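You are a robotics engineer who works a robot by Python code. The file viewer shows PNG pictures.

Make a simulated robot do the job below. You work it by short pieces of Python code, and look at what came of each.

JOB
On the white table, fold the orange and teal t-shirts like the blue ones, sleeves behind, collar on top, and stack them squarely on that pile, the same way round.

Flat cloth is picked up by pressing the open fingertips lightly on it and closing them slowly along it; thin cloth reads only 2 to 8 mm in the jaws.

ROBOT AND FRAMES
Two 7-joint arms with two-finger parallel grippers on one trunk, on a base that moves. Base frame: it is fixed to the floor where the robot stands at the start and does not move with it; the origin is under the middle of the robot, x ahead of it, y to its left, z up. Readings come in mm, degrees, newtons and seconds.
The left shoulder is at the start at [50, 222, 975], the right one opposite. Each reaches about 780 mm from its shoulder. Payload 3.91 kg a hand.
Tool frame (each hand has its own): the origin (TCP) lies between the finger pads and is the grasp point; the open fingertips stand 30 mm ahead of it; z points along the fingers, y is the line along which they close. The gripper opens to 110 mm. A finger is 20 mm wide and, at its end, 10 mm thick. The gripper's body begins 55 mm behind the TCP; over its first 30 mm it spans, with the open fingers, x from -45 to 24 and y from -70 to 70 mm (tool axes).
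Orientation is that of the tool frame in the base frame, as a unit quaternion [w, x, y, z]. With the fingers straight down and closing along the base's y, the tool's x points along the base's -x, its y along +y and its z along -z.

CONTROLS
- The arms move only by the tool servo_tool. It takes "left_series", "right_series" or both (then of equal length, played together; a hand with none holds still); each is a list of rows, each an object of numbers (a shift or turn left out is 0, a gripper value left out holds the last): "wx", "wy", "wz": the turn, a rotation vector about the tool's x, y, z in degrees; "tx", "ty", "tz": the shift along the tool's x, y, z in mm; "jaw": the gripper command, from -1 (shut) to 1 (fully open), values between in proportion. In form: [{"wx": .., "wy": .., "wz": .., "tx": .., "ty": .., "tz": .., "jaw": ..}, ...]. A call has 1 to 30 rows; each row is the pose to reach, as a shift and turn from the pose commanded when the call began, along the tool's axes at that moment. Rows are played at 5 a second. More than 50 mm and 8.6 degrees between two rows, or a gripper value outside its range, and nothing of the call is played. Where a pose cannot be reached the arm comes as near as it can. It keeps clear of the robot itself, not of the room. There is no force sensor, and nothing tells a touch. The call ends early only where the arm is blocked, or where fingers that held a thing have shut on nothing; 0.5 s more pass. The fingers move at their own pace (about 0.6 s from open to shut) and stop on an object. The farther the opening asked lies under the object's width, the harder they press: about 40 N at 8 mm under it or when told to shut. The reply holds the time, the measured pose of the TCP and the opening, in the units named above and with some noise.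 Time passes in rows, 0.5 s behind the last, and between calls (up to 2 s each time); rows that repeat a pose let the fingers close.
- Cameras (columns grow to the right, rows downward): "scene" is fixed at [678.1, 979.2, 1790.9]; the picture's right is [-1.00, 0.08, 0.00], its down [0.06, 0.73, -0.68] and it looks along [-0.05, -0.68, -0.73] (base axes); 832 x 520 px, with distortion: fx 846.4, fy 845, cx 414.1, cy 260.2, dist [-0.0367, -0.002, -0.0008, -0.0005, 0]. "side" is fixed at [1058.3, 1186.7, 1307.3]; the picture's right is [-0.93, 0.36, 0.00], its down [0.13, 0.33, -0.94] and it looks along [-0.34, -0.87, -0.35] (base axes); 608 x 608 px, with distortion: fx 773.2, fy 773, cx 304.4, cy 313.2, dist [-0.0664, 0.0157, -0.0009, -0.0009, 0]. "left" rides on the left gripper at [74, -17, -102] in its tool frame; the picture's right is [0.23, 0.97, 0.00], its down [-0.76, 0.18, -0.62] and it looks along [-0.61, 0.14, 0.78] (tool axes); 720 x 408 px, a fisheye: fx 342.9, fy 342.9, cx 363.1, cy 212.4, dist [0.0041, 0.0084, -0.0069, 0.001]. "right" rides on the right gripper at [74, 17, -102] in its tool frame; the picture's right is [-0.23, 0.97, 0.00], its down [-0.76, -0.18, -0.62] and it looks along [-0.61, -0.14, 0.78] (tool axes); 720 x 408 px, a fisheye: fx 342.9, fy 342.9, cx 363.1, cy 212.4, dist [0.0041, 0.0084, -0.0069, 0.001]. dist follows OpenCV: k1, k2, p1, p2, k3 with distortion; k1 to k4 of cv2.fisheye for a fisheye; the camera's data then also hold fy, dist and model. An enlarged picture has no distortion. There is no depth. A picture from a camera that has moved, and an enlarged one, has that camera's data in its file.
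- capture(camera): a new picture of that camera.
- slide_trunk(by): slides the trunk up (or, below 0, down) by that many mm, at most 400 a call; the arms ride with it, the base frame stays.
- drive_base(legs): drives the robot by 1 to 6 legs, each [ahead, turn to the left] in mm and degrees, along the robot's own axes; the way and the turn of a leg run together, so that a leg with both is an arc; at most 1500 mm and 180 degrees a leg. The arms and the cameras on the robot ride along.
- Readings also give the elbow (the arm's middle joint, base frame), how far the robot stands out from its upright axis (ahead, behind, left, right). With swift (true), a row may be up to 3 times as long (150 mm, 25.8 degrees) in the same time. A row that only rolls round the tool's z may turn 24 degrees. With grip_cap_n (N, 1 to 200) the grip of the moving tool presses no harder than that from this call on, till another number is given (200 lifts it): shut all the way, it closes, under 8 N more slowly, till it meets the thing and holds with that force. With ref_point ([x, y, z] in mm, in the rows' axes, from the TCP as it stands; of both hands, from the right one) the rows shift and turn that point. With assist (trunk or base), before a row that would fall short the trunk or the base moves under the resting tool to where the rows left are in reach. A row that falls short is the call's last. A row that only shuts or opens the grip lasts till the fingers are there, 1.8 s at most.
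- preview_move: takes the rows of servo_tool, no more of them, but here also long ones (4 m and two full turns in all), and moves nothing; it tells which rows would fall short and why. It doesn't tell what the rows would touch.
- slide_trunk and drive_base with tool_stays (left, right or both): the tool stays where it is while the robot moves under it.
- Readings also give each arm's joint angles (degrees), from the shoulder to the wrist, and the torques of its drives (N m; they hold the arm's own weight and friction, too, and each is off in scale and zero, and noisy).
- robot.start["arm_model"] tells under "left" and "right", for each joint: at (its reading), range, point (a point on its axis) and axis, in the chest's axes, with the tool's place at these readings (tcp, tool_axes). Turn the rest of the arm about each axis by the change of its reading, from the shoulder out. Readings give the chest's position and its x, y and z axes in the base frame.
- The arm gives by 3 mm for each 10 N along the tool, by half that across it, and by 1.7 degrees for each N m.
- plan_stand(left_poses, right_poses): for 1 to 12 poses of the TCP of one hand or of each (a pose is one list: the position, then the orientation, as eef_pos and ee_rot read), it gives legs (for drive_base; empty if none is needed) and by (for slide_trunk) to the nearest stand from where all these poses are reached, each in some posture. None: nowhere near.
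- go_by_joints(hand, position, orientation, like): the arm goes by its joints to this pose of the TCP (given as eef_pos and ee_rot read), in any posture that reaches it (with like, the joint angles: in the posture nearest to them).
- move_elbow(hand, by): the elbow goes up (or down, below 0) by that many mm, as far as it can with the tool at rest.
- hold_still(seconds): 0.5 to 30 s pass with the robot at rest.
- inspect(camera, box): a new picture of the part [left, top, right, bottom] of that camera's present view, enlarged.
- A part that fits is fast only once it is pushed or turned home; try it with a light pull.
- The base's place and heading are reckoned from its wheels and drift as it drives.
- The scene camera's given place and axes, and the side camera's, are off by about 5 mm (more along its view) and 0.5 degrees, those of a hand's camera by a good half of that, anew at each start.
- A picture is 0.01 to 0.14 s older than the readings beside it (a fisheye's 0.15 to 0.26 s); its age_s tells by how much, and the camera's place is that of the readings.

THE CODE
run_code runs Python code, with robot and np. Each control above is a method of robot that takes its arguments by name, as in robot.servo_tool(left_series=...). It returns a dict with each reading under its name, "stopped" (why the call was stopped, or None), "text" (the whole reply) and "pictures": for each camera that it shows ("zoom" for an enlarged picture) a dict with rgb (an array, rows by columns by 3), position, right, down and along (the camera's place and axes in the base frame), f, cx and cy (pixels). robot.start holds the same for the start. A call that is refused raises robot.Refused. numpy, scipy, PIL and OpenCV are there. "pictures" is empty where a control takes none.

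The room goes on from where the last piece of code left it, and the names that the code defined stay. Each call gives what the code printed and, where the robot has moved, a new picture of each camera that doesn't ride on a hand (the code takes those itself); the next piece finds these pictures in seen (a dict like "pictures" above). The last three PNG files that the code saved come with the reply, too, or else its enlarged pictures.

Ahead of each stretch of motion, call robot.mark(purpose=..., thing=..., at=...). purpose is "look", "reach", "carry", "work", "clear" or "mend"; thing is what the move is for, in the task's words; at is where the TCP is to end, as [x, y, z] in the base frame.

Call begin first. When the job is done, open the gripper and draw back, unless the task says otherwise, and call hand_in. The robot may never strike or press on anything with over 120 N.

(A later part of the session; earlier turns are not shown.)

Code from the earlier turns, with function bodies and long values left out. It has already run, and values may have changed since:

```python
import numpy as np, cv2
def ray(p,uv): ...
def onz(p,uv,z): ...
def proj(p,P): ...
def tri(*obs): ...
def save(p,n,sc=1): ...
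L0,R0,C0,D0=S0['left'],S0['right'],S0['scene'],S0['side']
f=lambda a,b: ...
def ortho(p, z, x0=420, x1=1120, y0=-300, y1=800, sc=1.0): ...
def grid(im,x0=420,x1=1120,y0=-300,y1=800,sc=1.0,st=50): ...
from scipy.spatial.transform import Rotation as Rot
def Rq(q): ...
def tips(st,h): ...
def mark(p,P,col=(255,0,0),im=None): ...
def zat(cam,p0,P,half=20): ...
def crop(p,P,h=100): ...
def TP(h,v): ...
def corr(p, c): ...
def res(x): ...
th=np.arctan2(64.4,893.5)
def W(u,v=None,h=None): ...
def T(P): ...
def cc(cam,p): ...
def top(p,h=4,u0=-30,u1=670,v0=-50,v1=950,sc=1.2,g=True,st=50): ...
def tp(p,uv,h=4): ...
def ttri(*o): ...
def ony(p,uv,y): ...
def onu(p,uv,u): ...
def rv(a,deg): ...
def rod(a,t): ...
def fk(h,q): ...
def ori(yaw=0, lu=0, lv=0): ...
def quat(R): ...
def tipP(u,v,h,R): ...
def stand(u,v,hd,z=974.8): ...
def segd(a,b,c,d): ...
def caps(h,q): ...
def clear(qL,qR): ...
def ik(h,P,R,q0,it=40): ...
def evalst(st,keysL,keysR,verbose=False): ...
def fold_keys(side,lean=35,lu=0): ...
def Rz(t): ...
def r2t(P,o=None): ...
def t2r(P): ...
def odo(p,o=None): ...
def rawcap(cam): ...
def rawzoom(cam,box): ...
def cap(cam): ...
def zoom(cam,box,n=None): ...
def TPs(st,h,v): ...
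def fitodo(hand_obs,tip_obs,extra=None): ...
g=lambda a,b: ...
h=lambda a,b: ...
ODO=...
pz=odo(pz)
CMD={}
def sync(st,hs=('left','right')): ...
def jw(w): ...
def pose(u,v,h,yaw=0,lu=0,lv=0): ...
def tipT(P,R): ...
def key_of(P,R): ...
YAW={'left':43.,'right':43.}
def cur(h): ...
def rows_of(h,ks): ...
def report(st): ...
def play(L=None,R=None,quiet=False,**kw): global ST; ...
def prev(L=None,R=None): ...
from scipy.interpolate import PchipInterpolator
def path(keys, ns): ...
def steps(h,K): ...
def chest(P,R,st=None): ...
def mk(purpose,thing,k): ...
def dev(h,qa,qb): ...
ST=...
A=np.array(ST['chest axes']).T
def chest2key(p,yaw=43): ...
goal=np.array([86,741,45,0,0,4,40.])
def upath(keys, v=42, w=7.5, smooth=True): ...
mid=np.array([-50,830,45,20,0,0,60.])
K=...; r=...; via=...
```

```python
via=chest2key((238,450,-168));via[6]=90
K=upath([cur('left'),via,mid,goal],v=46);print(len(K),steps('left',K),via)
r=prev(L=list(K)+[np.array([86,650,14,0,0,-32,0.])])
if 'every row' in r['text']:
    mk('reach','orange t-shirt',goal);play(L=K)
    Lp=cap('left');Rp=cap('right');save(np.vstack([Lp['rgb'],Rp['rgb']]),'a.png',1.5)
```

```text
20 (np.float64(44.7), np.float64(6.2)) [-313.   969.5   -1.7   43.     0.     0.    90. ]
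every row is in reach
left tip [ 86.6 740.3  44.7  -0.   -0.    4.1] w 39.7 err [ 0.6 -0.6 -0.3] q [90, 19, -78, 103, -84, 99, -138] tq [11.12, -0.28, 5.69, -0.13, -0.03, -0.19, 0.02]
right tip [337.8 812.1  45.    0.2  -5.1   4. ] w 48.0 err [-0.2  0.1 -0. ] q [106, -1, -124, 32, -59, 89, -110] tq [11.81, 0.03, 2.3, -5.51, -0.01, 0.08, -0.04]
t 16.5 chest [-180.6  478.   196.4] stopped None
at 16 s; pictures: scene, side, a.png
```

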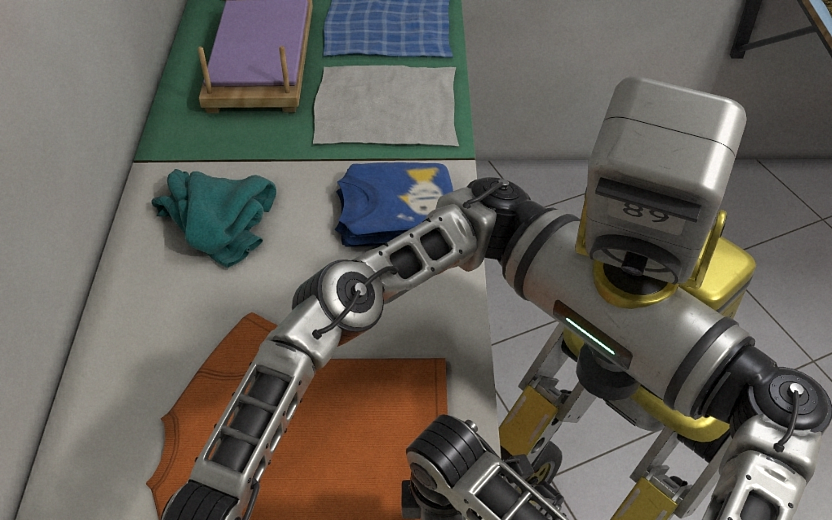

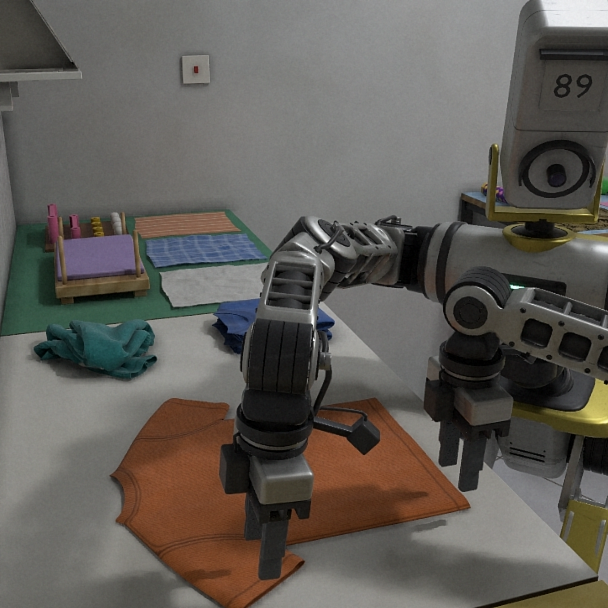

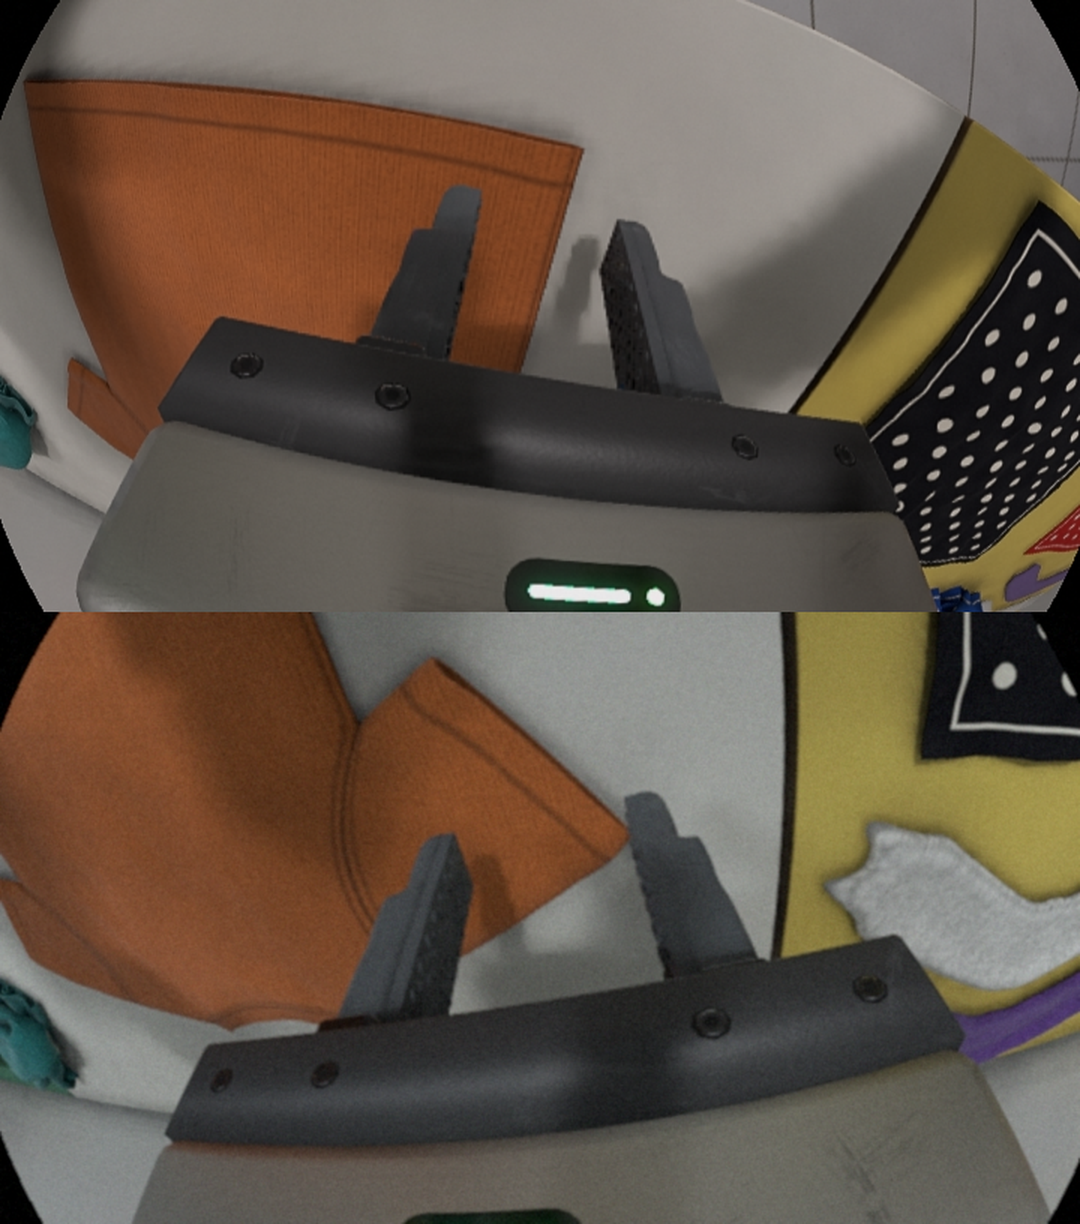

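```python
print('B',ttri((Lp,f(966,117)),(pz,(441,369))))
print('hemL',ttri((Lp,f(584,149)),(pz,(268,274))),tp(Lp,f(584,149)),'hemR',tp(Lp,f(25,81)))
print('slL',ttri((Rp,g(433,658)),(pz,(172,429))),tp(Rp,g(433,658),6),'tip',tp(Rp,g(629,833),5))
save(np.hstack([top(Lp,u0=0,u1=200,v0=650,v1=900,sc=2.5,st=10),top(Rp,u0=250,u1=450,v0=700,v1=920,sc=2.5,st=10)]),'a.png')
```

```text
B (array([ -0.1, 900.1,  -5.2]), [1.2, 1.2])
hemL (array([ 69.4, 748.1,   5.8]), [0.3, 0.3]) [[ 70.2 748.4   4. ]] hemR [[ 71.7 447.3   4. ]]
slL (array([285.2, 784.4,   1.3]), [0.2, 0.2]) [[284.4 786.2   6. ]] tip [[364.5 836.4   5. ]]
at 16 s; pictures: a.png
```

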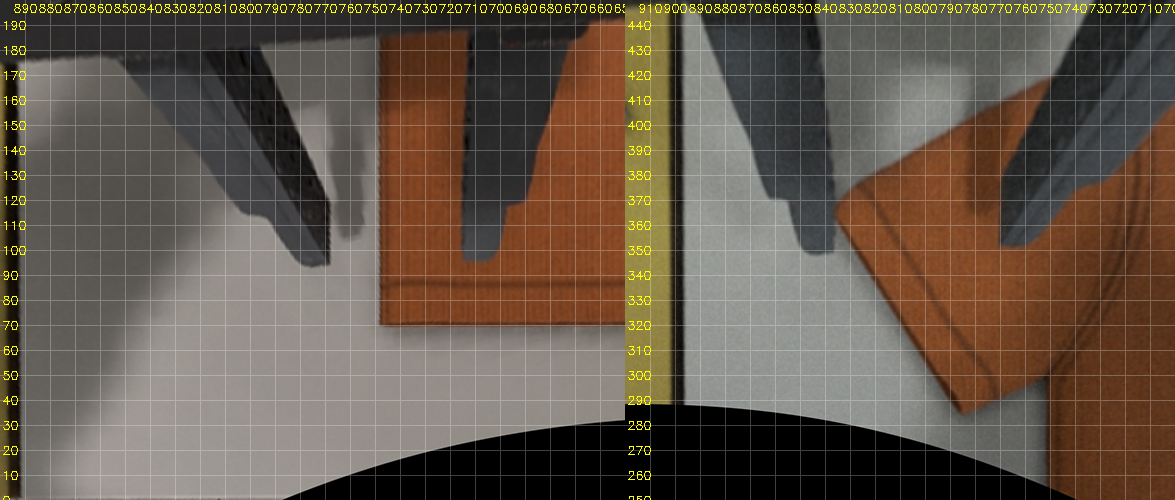

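```python
kL=np.array([86,741,0.5,0,0,4,40.]);kR=np.array([338,812,1.5,0,-5,4,48.])
mk('reach','orange t-shirt',kL)
play(L=path([cur('left'),kL],[4]),R=path([cur('right'),kR],[4]))
def hands(n='a.png',box=[220,60,520,230]):
    global Lz,Rz_
    Lz=zoom('left',box);Rz_=zoom('right',box);save(np.hstack([Lz['rgb'],Rz_['rgb']]),n)
hands()
zoom('side',[220,470,500,608],'b.png')
```

```text
left tip [ 85.8 741.1   3.2  -0.   -0.2   4. ] w 39.7 err [-0.3  0.1  2.7] q [86, 20, -81, 104, -89, 96, -138] tq [9.15, -0.92, 3.53, -0.18, -0.07, -0.3, -0.06]
right tip [337.9 812.2   4.1   0.1  -5.2   3.7] w 48.0 err [-0.2  0.1  2.6] q [103, 0, -125, 35, -60, 84, -108] tq [10.4, -0.14, 1.86, -4.98, -0.08, 0.09, -0.03]
t 17.5 chest [-181.   477.6  196.6] stopped None
at 18 s; pictures: scene, side, a.png, b.png
```

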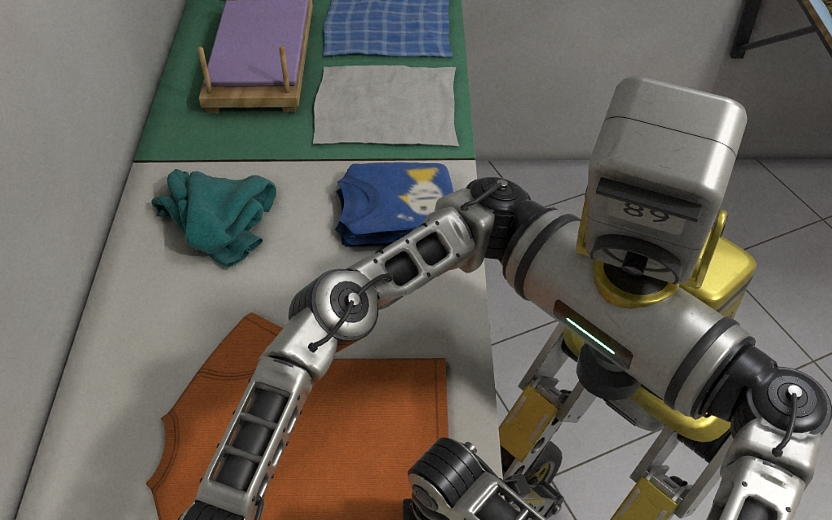

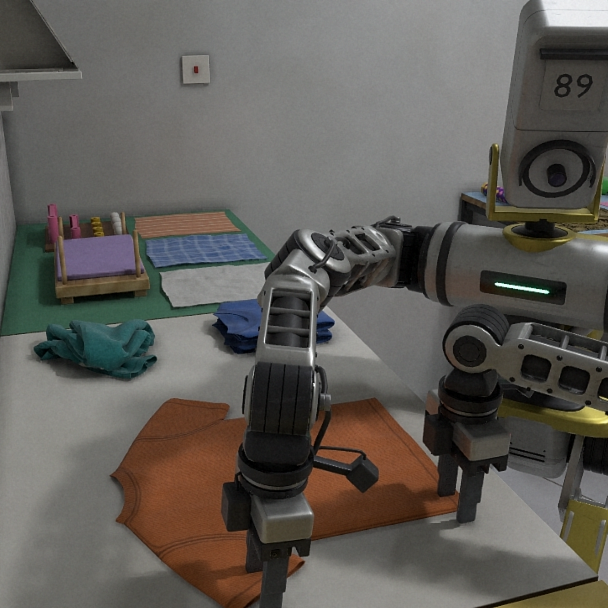

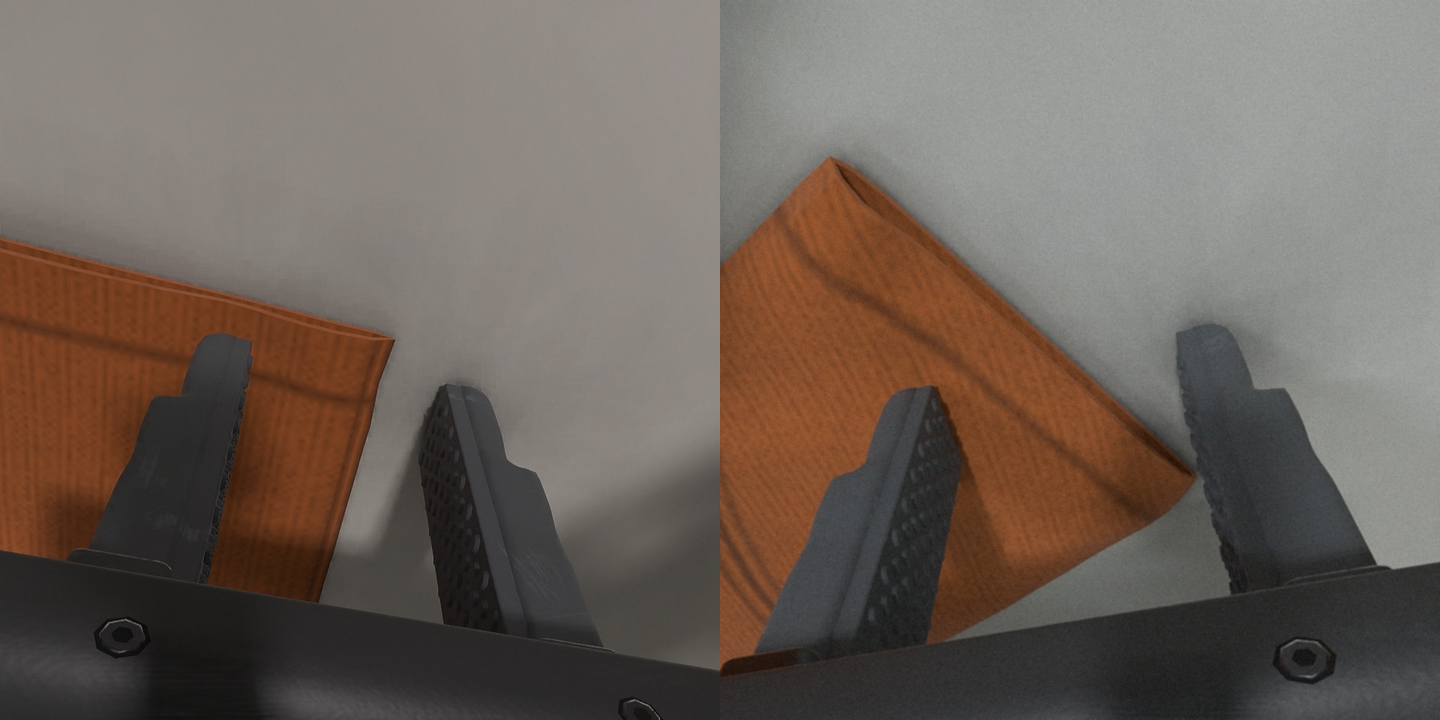

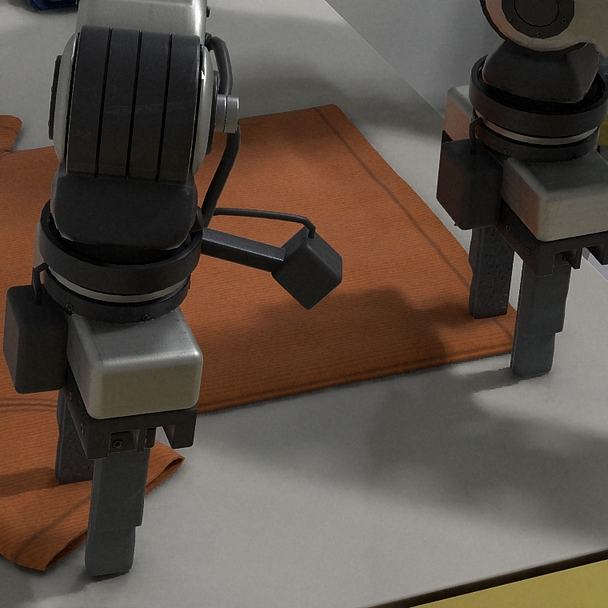

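```python
def pinch(k0,dirv,n=7,wend=4.,lean_end=None,dh=0,frac=1.0):
    # dirv: unit (du,dv) toward the finger that stays; frac 1: that finger stays put, 0: symmetric
    out=[];w0=k0[6]
    for i in range(1,n+1):
        a=i/n;k=np.array(k0,float);w=w0+(wend-w0)*a
        k[:2]+=np.array(dirv)*(w0-w)/2*frac;k[2]+=dh*a;k[6]=w if i<n else 0
        if lean_end is not None: k[4:6]=k0[4:6]+(np.array(lean_end)-k0[4:6])*min(1,2*a)
        out.append(k)
    out.append(out[-1].copy())
    return np.array(out)
mk('work','orange t-shirt',[86,723,0,0,0,2])
play(L=pinch(cur('left'),(0,-1),7,lean_end=(0,2),dh=-0.3),R=pinch(cur('right'),(0,-1),7,lean_end=(-5,2),dh=-0.3))
hands()
zoom('side',[220,470,500,608],'b.png')
```

```text
left tip [ 86.5 724.2   3.2   0.2  -0.1   1.8] w 2.6 err [0.5 1.1 3. ] q [87, 16, -82, 105, -90, 96, -134] tq [9.02, -1.78, 3.23, 0.4, 0.25, -0.29, 0.05]
right tip [337.5 790.4   3.6  -0.   -4.9   1.9] w 2.9 err [-0.4  0.4  2.4] q [107, 8, -125, 50, -61, 79, -103] tq [10.82, 0.75, 2.39, -4.03, -0.22, -0.01, -0.04]
t 19.3 chest [-181.   477.8  196.4] stopped None
at 19 s; pictures: scene, side, a.png, b.png
```

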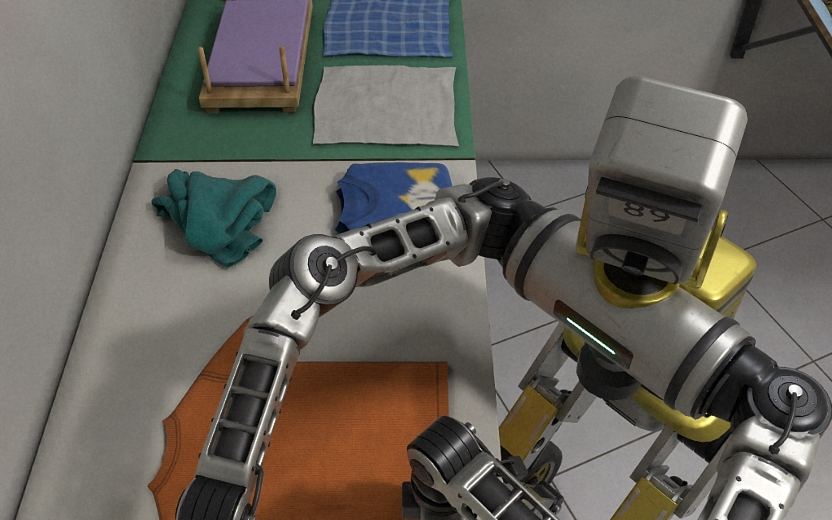

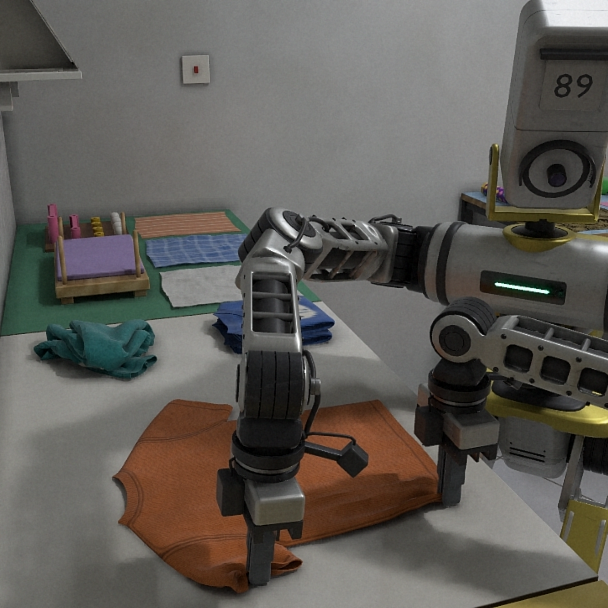

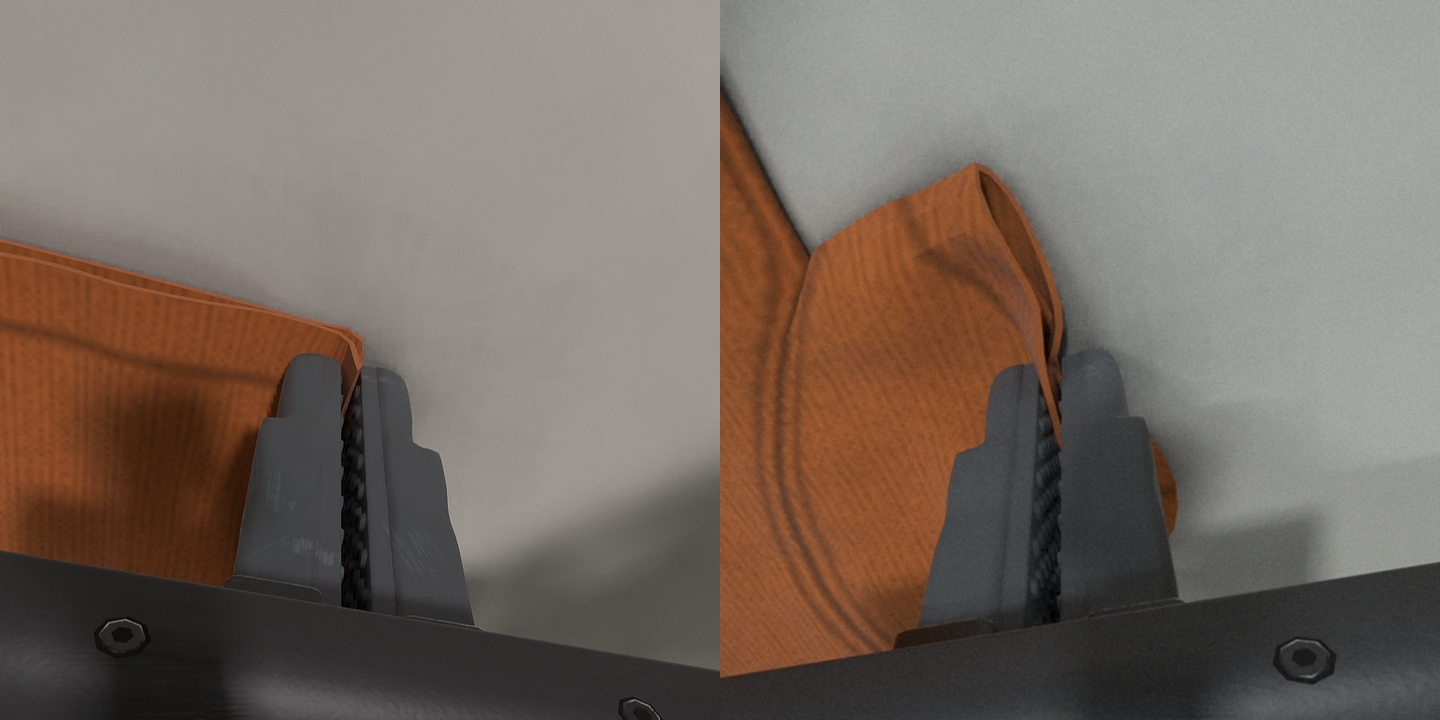

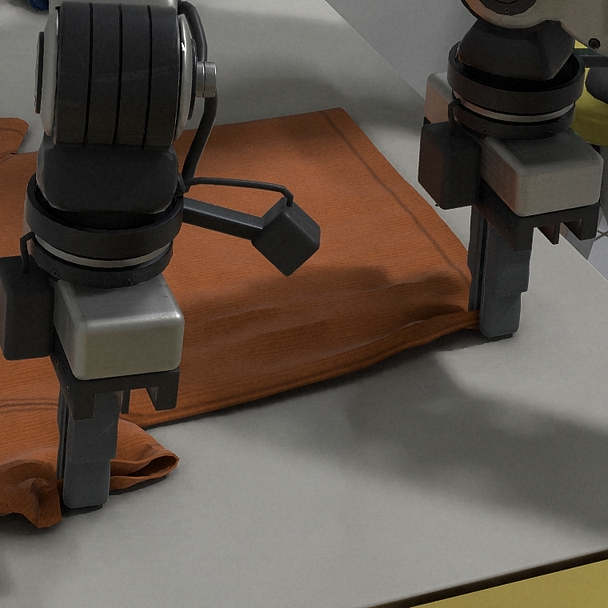

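```python
C=cap('scene')
def cz(box): return zoom('scene',box)
pc_=cz([120,290,480,515]);
a=top(pc_,u0=40,u1=500,v0=330,v1=720,sc=2,st=10)
def grid(im,x0,x1,y0,y1,sc=1.0,st=50):
    im=im.copy();ov=im.copy();lab=st*int(np.ceil(40/(st*sc)))
    if st==10: lab=50 if sc<2.5 else 20
    xs=range(int(np.ceil(x0/st))*st,int(x1),st);ys=range(int(np.ceil(y0/st))*st,int(y1),st)
    for x in xs: r=int((x1-x)*sc);cv2.line(ov,(0,r),(im.shape[1],r),(255,255,255) if x%lab else (0,255,255),1)
    for y in ys: c=int((y1-y)*sc);cv2.line(ov,(c,0),(c,im.shape[0]),(255,255,255) if y%lab else (0,255,255),1)
    im=cv2.addWeighted(im,0.82,ov,0.18,0)
    for x in xs:
        if x%lab==0: cv2.putText(im,str(x),(2,int((x1-x)*sc)+4),cv2.FONT_HERSHEY_SIMPLEX,0.4,(255,255,0),1)
    for y in ys:
        if y%lab==0: cv2.putText(im,str(y),(int((y1-y)*sc)-12,12),cv2.FONT_HERSHEY_SIMPLEX,0.4,(255,255,0),1)
    return im
print(tp(C,[(447,362),(163,421),(149,487)]))
KL=path([cur('left'),[86,716,25,0,0,-6,0],[86,692,41,0,0,-15,0],[86,665,35,0,0,-25,0],[86,647,19,0,0,-32,0]],[3,3,3,3])
KR=path([cur('right'),[337,765,55,0,-5,-6,0],[337,700,92,0,-4,-15,0],[337,630,70,0,-2,-25,0],[337,584,22,0,0,-32,0]],[3,3,3,3])
print(steps('left',KL),steps('right',KR));r=prev(L=KL,R=KR)
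if 'every row' in r['text']:
    mk('work','orange t-shirt',KR[-1]);play(L=KL,R=KR)
    hands(box=[120,0,620,280]);zoom('side',[90,380,490,608],'b.png')
```

```text
[[ 66.9 455.2   4. ]
 [464.3 552.6   4. ]
 [463.6 653.3   4. ]]
(np.float64(12.0), np.float64(3.5)) (np.float64(29.0), np.float64(3.6))
every row is in reach
left tip [ 85.9 647.3  19.    0.1  -0.2 -32.1] w 2.6 err [-0.2  0.2 -0. ] q [113, -17, -101, 100, -82, 99, -111] tq [8.1, 2.49, 4.27, -1.96, -0.28, 0.32, 0.01]
right tip [336.6 583.7  22.3   0.1   0.1 -31.8] w 2.9 err [-0.4 -0.2  0.4] q [122, 77, -124, 115, -77, 54, -105] tq [6.36, -4.86, 5.31, -2.5, 0.15, -0.37, 0.03]
t 22.2 chest [-180.6  478.2  195.6] stopped None
at 22 s; pictures: scene, side, a.png, b.png
```

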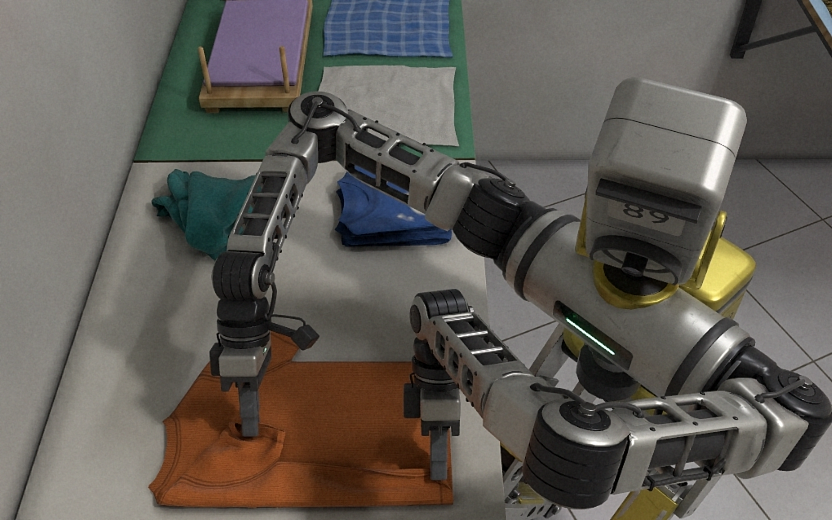

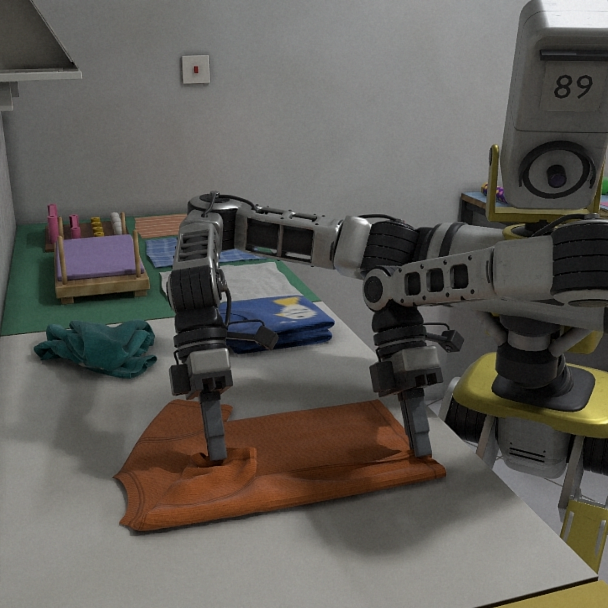

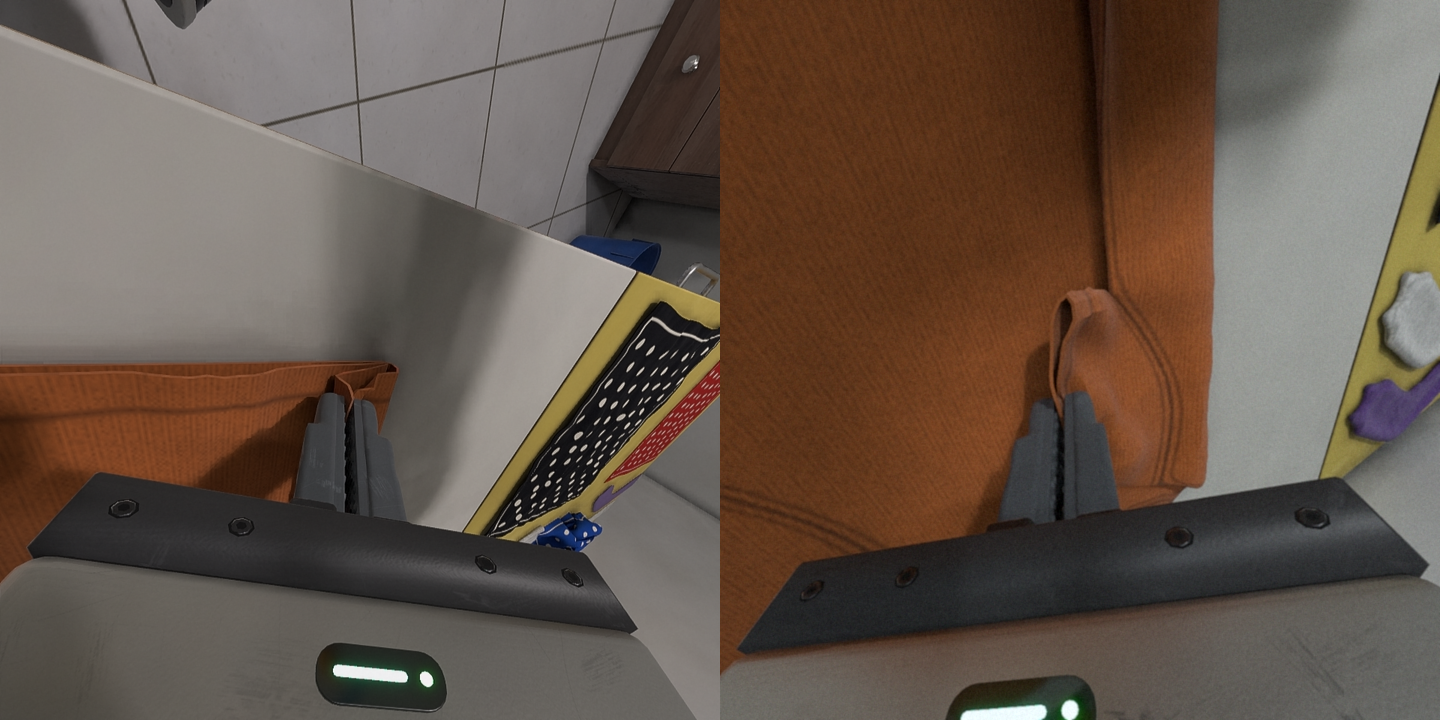

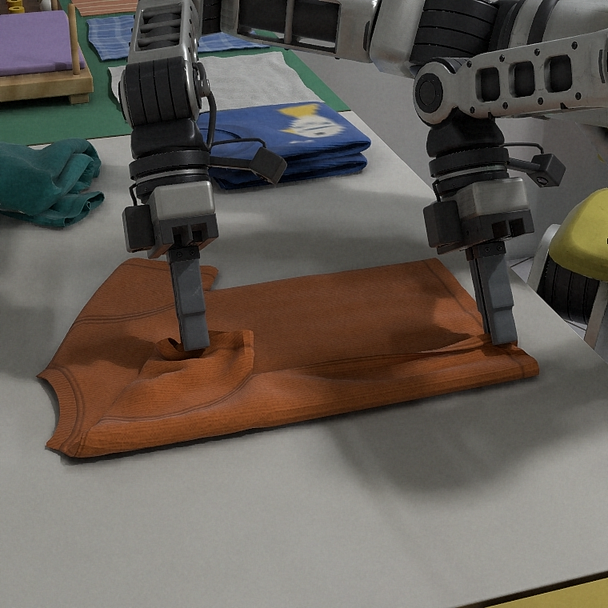

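```python
def look(h=5,u0=30,u1=500,v0=330,v1=760,sc=2,n='a.png',cams=('scene',)):
    global PZ
    ims=[];PZ={}
    for cam in cams:
        p0=C0 if cam=='scene' else D0;p0=cc(cam,p0)
        uv=proj(p0,[W(u,v,h) for u in(u0,u1) for v in(v0,v1)]);H,Wd=p0['rgb'].shape[:2]
        box=[max(0,uv[:,0].min()),max(0,uv[:,1].min()),min(Wd,uv[:,0].max()),min(H,uv[:,1].max())]
        PZ[cam]=zoom(cam,box);ims.append(top(PZ[cam],h=h,u0=u0,u1=u1,v0=v0,v1=v1,sc=sc,st=10))
    save(np.hstack(ims),n)
look(h=6,cams=('scene','side'),sc=1.8)
```

```text
at 22 s; pictures: a.png
```

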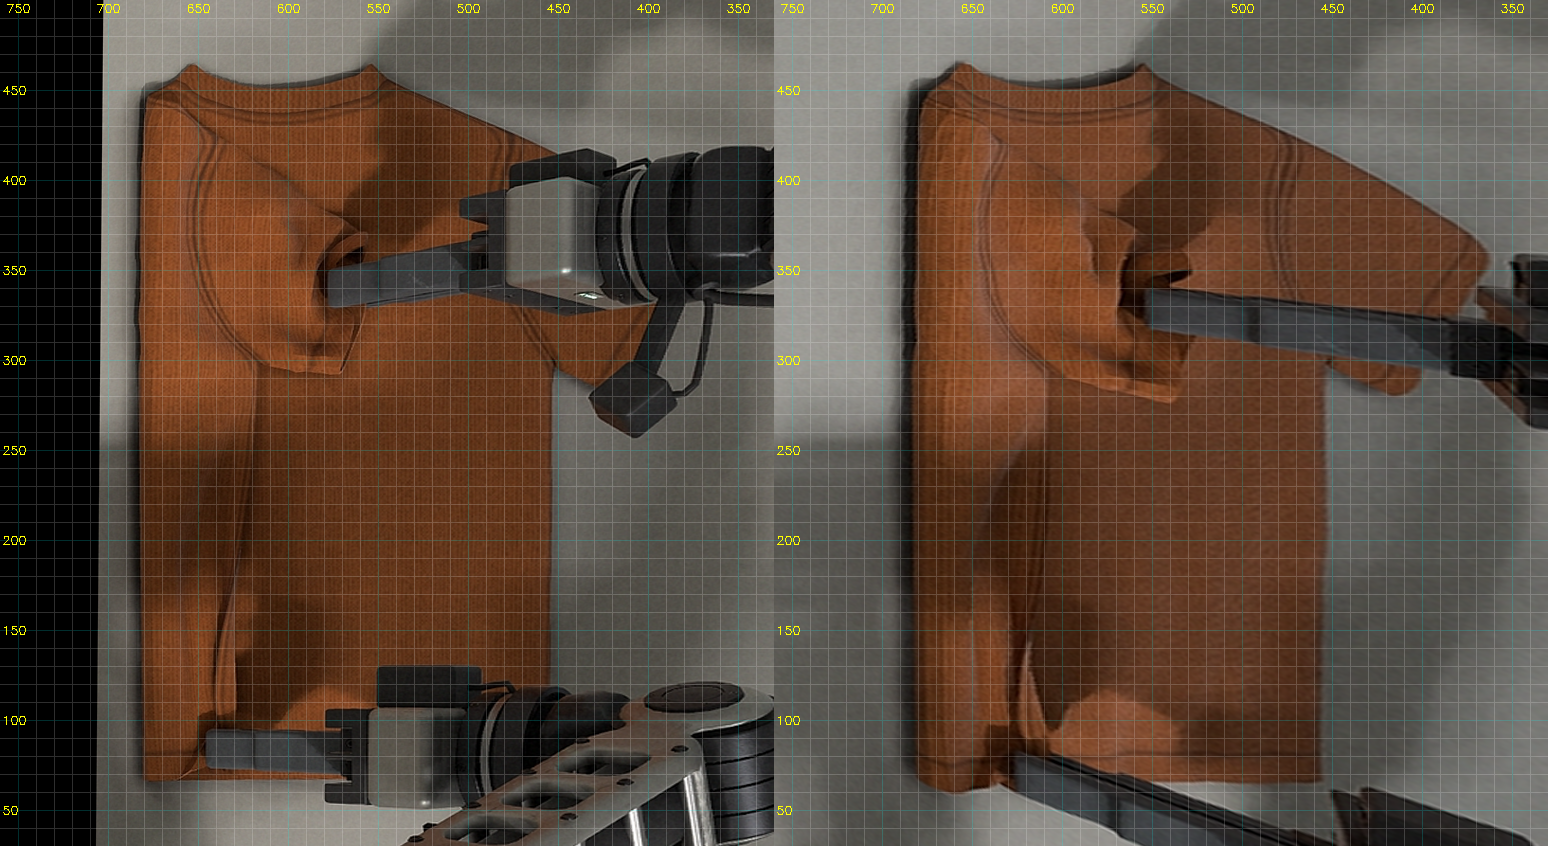

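```python
def fk_keys(c,sg,lean=32,lu=-3):
    far=[(335,c-sg*214,0,0,lu,-4*sg),(335,c-sg*192,0,0,lu,-2*sg),(335,c-sg*97,92,0,lu,15*sg),(335,c+sg*8,20,0,lu,lean*sg)]
    near=[(83,c-sg*143,0,0,0,-4*sg),(83,c-sg*126,0,0,0,-2*sg),(83,c-sg*90,40,0,0,15*sg),(83,c-sg*60,17,0,0,lean*sg)]
    return far,near
far,near=fk_keys(604,1)
for hd in(18,21,24,27,30): print(hd,evalst((-180.5,478,hd),near,far))
```

```text
18 (5, 45, 39, 23)
21 (0, 51, 36, 25)
24 (0, 76, 32, 36)
27 (0, 83, 27, 45)
30 (0, 72, 21, 51)
at 22 s; pictures: none, as the robot has not moved
```

```python
def base_T(): 
    c=T(r2t(ST['chest position']));A=np.array(ST['chest axes']);return c,np.degrees(np.arctan2(A[0,1],A[0,0])+ODO[2]+th)
def preturn(k,turn):
    c,_=base_T();M=Rz(np.radians(-turn));k=np.array(k,float);o=k.copy()
    o[:2]=(M@np.r_[k[:2]-c[:2],0])[:2]+c[:2];o[3]=k[3]-turn;o[4:6]=(M@np.r_[k[4:6],0])[:2];return o
def drive(legs,**kw):
    global ST
    h0=base_T()[1]
    old={h:chest(*CMD[h]) for h in CMD}
    ST=robot.drive_base(legs=[[float(a),float(b)] for a,b in legs],**kw)
    print(ST['robot x, y, heading'],ST['stopped'],ST['text'].split('chest axes')[1].split('\n')[1:])
    sync(ST)
    if not kw.get('tool_stays'):
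        for h in YAW: YAW[h]+=base_T()[1]-h0
    report(ST)
turn=-17.4
hR=preturn([335,390,55,0,-3,-4,48],turn);hL=preturn([83,461,55,0,0,-4,40],turn);print(hR,hL)
KL=np.vstack([[[86,649,16,0,0,-32,0],[86,649,16,0,0,-32,12],[86,648,19,0,0,-32,24]],path([[86,648,19,0,0,-32,24],[86,625,42,0,0,-30,30],hL],[2,5])])
KR=np.vstack([[[337,586,17,0,0,-32,0],[337,586,17,0,0,-32,12],[337,585,20,0,0,-32,24]],path([[337,585,20,0,0,-32,24],[337,556,48,0,0,-30,30],hR],[2,5])])
print(steps('left',KL),steps('right',KR));r=prev(L=KL,R=KR)
if 'every row' in r['text']:
    mk('clear','orange t-shirt',hR);play(L=KL,R=KR)
    mk('reach','orange t-shirt',[335,390,55,0,-3,-4]);drive([[0,turn]])
    Lp=cap('left');Rp=cap('right');save(np.vstack([Lp['rgb'],Rp['rgb']]),'b.png',1.5)
    look(h=6,cams=('scene','side'),sc=1.8)
```

```text
[337.8 548.2  55.   17.4  -1.7  -4.7  48. ] [ 76.1 540.6  55.   17.4   1.2  -3.8  40. ]
(np.float64(17.4), np.float64(9.5)) (np.float64(25.3), np.float64(9.4))
every row is in reach
Traceback (most recent call last):
  File "code35", line 23, in <module>
    mk('clear','orange t-shirt',hR);play(L=KL,R=KR)
                                    ~~~~^^^^^^^^^^^
  File "code18", line 36, in play
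    ST=robot.servo_tool(**a,**kw)
Refused: row 10 steps farther than a row can; nothing moved
at 22 s; pictures: scene, side
```

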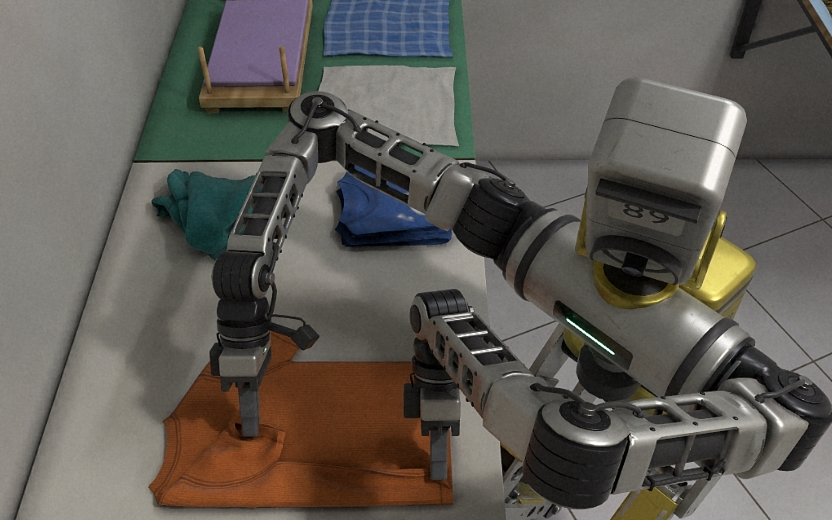

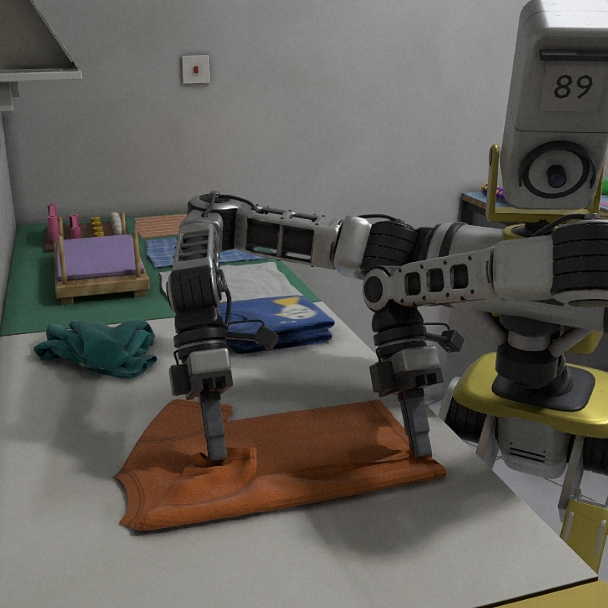

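```python
def kd(a,b,v,w,jv=25):
    pa,pb=pose(*a[:6]),pose(*b[:6])
    return max(np.linalg.norm(pa[0]-pb[0])/v,np.degrees(Rot.from_matrix(pa[1].T@pb[1]).magnitude())/w,abs(a[3]-b[3])/w,abs(a[6]-b[6])/jv,1e-3)
def dual(A,B,v=40,w=7.5,smooth=True):
    # keys (start first) for both hands, same count; v may be a list per segment
    A=np.array(A,float);B=np.array(B,float);m=len(A)-1;vs=np.broadcast_to(v,(m,))
    t=np.r_[0,np.cumsum([max(kd(A[i],A[i+1],vs[i],w),kd(B[i],B[i+1],vs[i],w)) for i in range(m)])]
    tt=np.linspace(0,t[-1],150);K=np.hstack([A,B])
    D=PchipInterpolator(t,K,axis=0)(tt) if smooth and m>1 else np.stack([np.interp(tt,t,K[:,i]) for i in range(14)],1)
    vv=vs[np.clip(np.searchsorted(t,tt[1:]-1e-9)-1,0,m-1)]
    sa=np.r_[0,np.cumsum([max(kd(a[:7],b[:7],x,w),kd(a[7:],b[7:],x,w)) for a,b,x in zip(D,D[1:],vv)])]
    n=int(np.ceil(sa[-1]+0.8));wg=np.ones(n)
    if n>2: wg[0]=0.65;wg[-1]=0.55
    ss=np.cumsum(wg)/wg.sum()*sa[-1];o=np.stack([np.interp(ss,sa,D[:,i]) for i in range(14)],1)
    return o[:,:7],o[:,7:]
def single(A,**k): return dual(A,A,**k)[0]
def go(L=None,R=None,check=True,**kw):
    for h,K in(('left',L),('right',R)):
        if K is not None:
            a,b=steps(h,K)
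            if (a>49.5 or b>8.5) and not kw.get('swift'): print('steps too long',h,a,b);return False
    if check:
        n=len(L) if L is not None else len(R);idx=np.unique(np.round(np.linspace(0,n-1,min(n,30))).astype(int));a={}
        if L is not None: a['left_series']=rows_of('left',np.array(L)[idx])
        if R is not None: a['right_series']=rows_of('right',np.array(R)[idx])
        r=robot.preview_move(**a)
        if 'every row' not in r['text']: print('PREVIEW',n,r['text']);return False
    return play(L=L,R=R,**kw)
a,b=dual([[86,648,19,0,0,-32,24],[86,625,42,0,0,-30,30],hL],[[337,585,20,0,0,-32,24],[337,556,48,0,0,-30,30],hR],v=[20,35])
KL=np.vstack([KL[:3],a]);KR=np.vstack([KR[:3],b])
mk('clear','orange t-shirt',hR)
if go(L=KL,R=KR):
    mk('reach','orange t-shirt',[335,390,55,0,-3,-4]);drive([[0,turn]])
    Lp=cap('left');Rp=cap('right');save(np.vstack([Lp['rgb'],Rp['rgb']]),'b.png',1.5)
    look(h=6,cams=('scene','side'),sc=1.8)
```

```text
left tip [ 76.1 540.6  55.5  17.4   1.1  -3.9] w 41.0 err [-0.  -0.   0.5] q [109, -14, -86, 99, -72, 90, -93] tq [8.69, 2.1, 5.21, -1.91, -0.01, 0.04, -0.03]
right tip [337.8 548.3  54.8  17.4  -1.6  -4.7] w 47.0 err [ 0.   0.1 -0.2] q [128, 63, -122, 107, -75, 83, -115] tq [7.76, -4.38, 5.07, -2.82, 0.02, -0.15, 0.03]
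t 25.5 chest [-180.5  478.1  195.1] stopped None
[320.7, 300.7, 21.4] None []
left tip [ 82.8 458.8  55.5  -0.5  -0.1  -4.1] w 41.0 err [0. 0. 0.] q [109, -14, -86, 99, -72, 90, -93] tq [7.84, 2.49, 5.24, -1.61, 0.0, -0.08, 0.03]
right tip [333.7 386.2  54.9  -0.5  -3.   -4.1] w 47.0 err [0. 0. 0.] q [128, 63, -122, 108, -75, 83, -115] tq [6.77, -5.44, 5.13, -3.33, 0.1, -0.08, 0.06]
t 27.0 chest [-180.5  478.2  195.1] stopped None
at 27 s; pictures: scene, side, b.png, a.png
```

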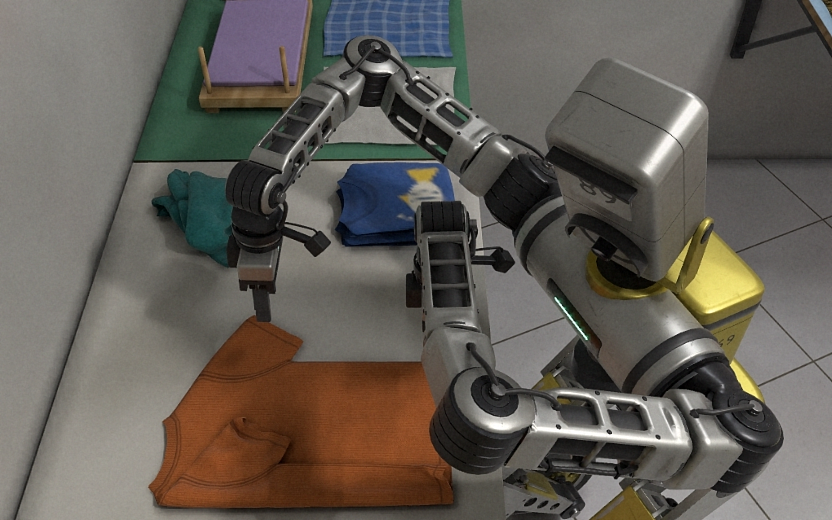

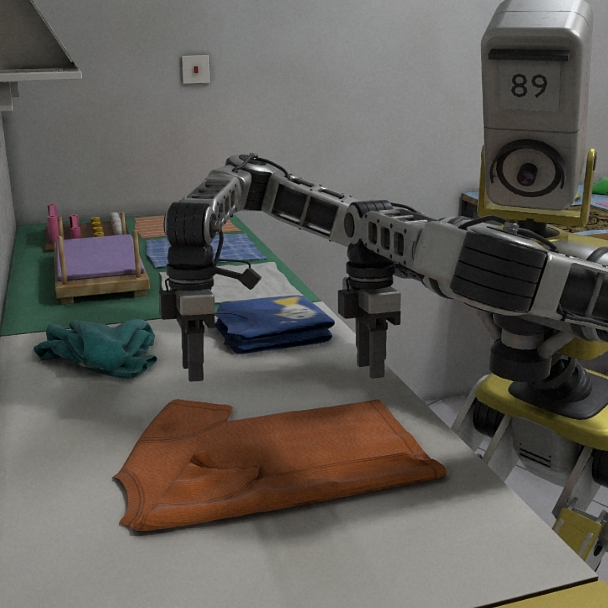

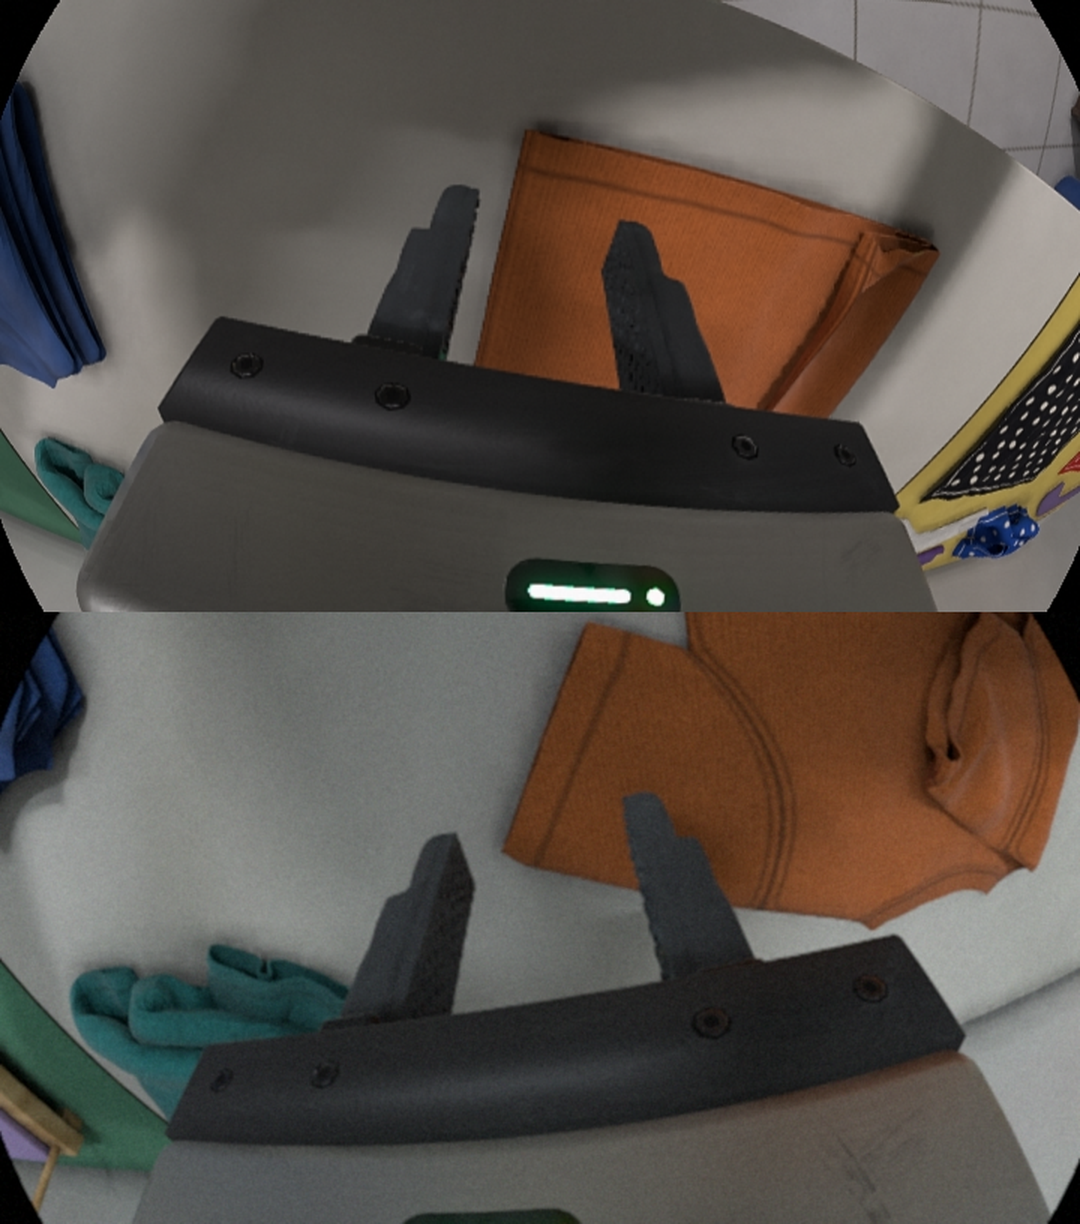

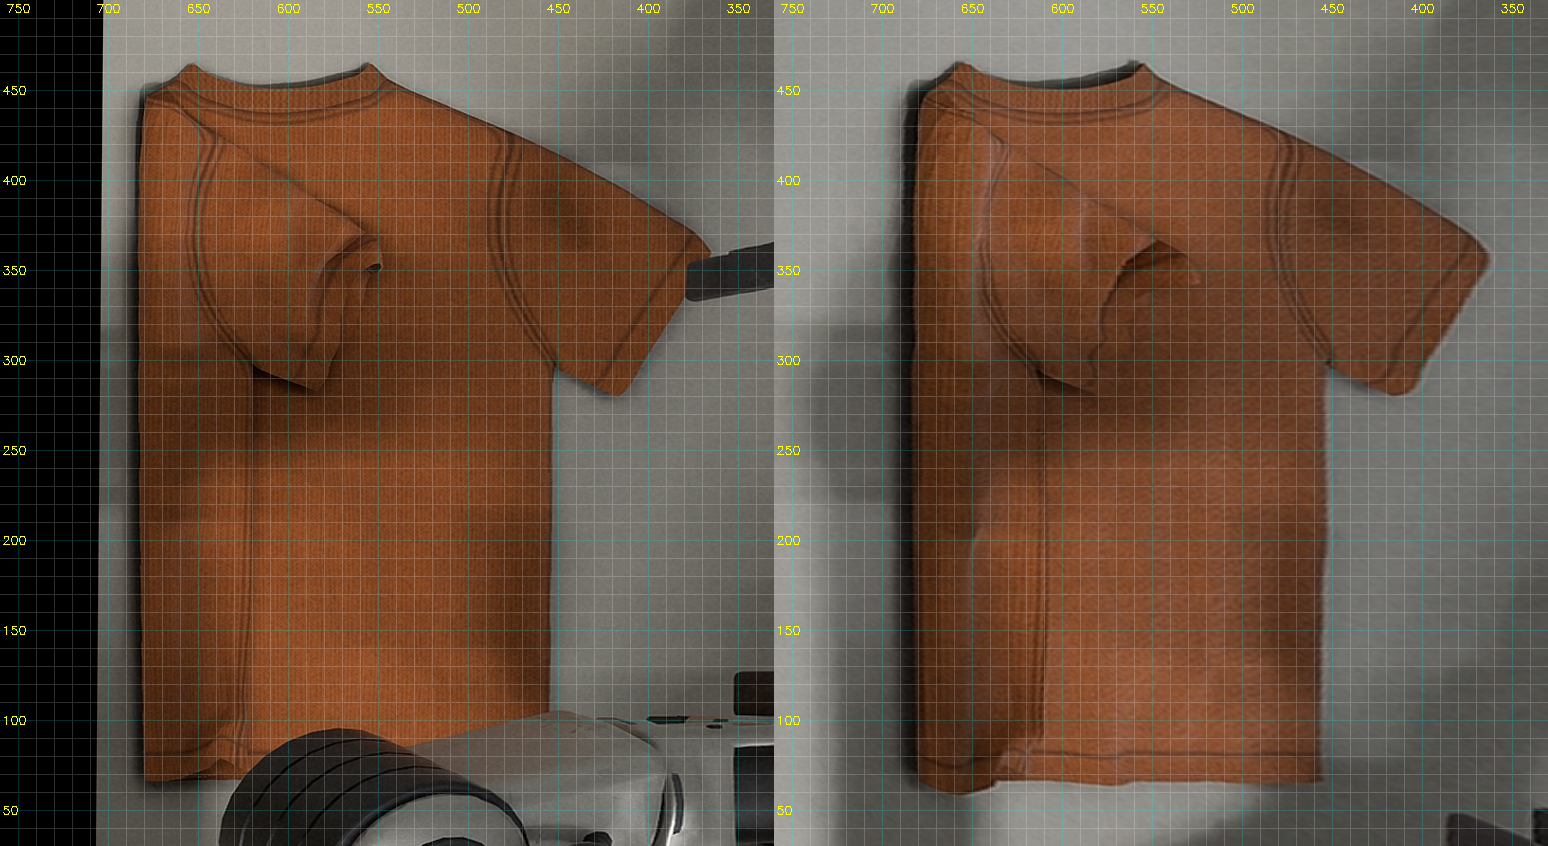

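```python
Lr=rawcap('left');Rr=rawcap('right')
ODO=fitodo([(Lr,W(66.9,455.2,5),f(527,129),.004),(Lr,W(66.5,681,8),f(938,250),.008),(Rr,W(281,415,6),g(587,624),.006),(Rr,W(360,363,5),g(502,851),.005),(Rr,W(464,553,5),g(872,929),.005),(Rr,W(464,653,5),g(988,893),.006),(Lr,W(238.2,185.2,31.3),f(54,385),.006)],[])
print(cur('left'),cur('right'),base_T())
Lp=cap('left');Rp=cap('right')
save(np.hstack([top(Lp,h=5,u0=0,u1=200,v0=350,v1=600,sc=2.5,st=10),top(Rp,h=5,u0=250,u1=450,v0=300,v1=550,sc=2.5,st=10)]),'a.png')
```

```text
odo [ 6.6 -3.2] -1.09 [ 1.   0.4  0.1 -1.7 -2.5 -0.  -2.7  0.2  1.   0.2  0.8  0.   1.2  1. ]
[ 82.5 461.   55.5  -1.   -0.2  -4.1  40. ] [332.8 386.4  54.9  -1.   -3.   -4.1  48. ] (array([-180.6,  482.6,  195.1]), np.float64(24.615045275086935))
at 27 s; pictures: a.png
```

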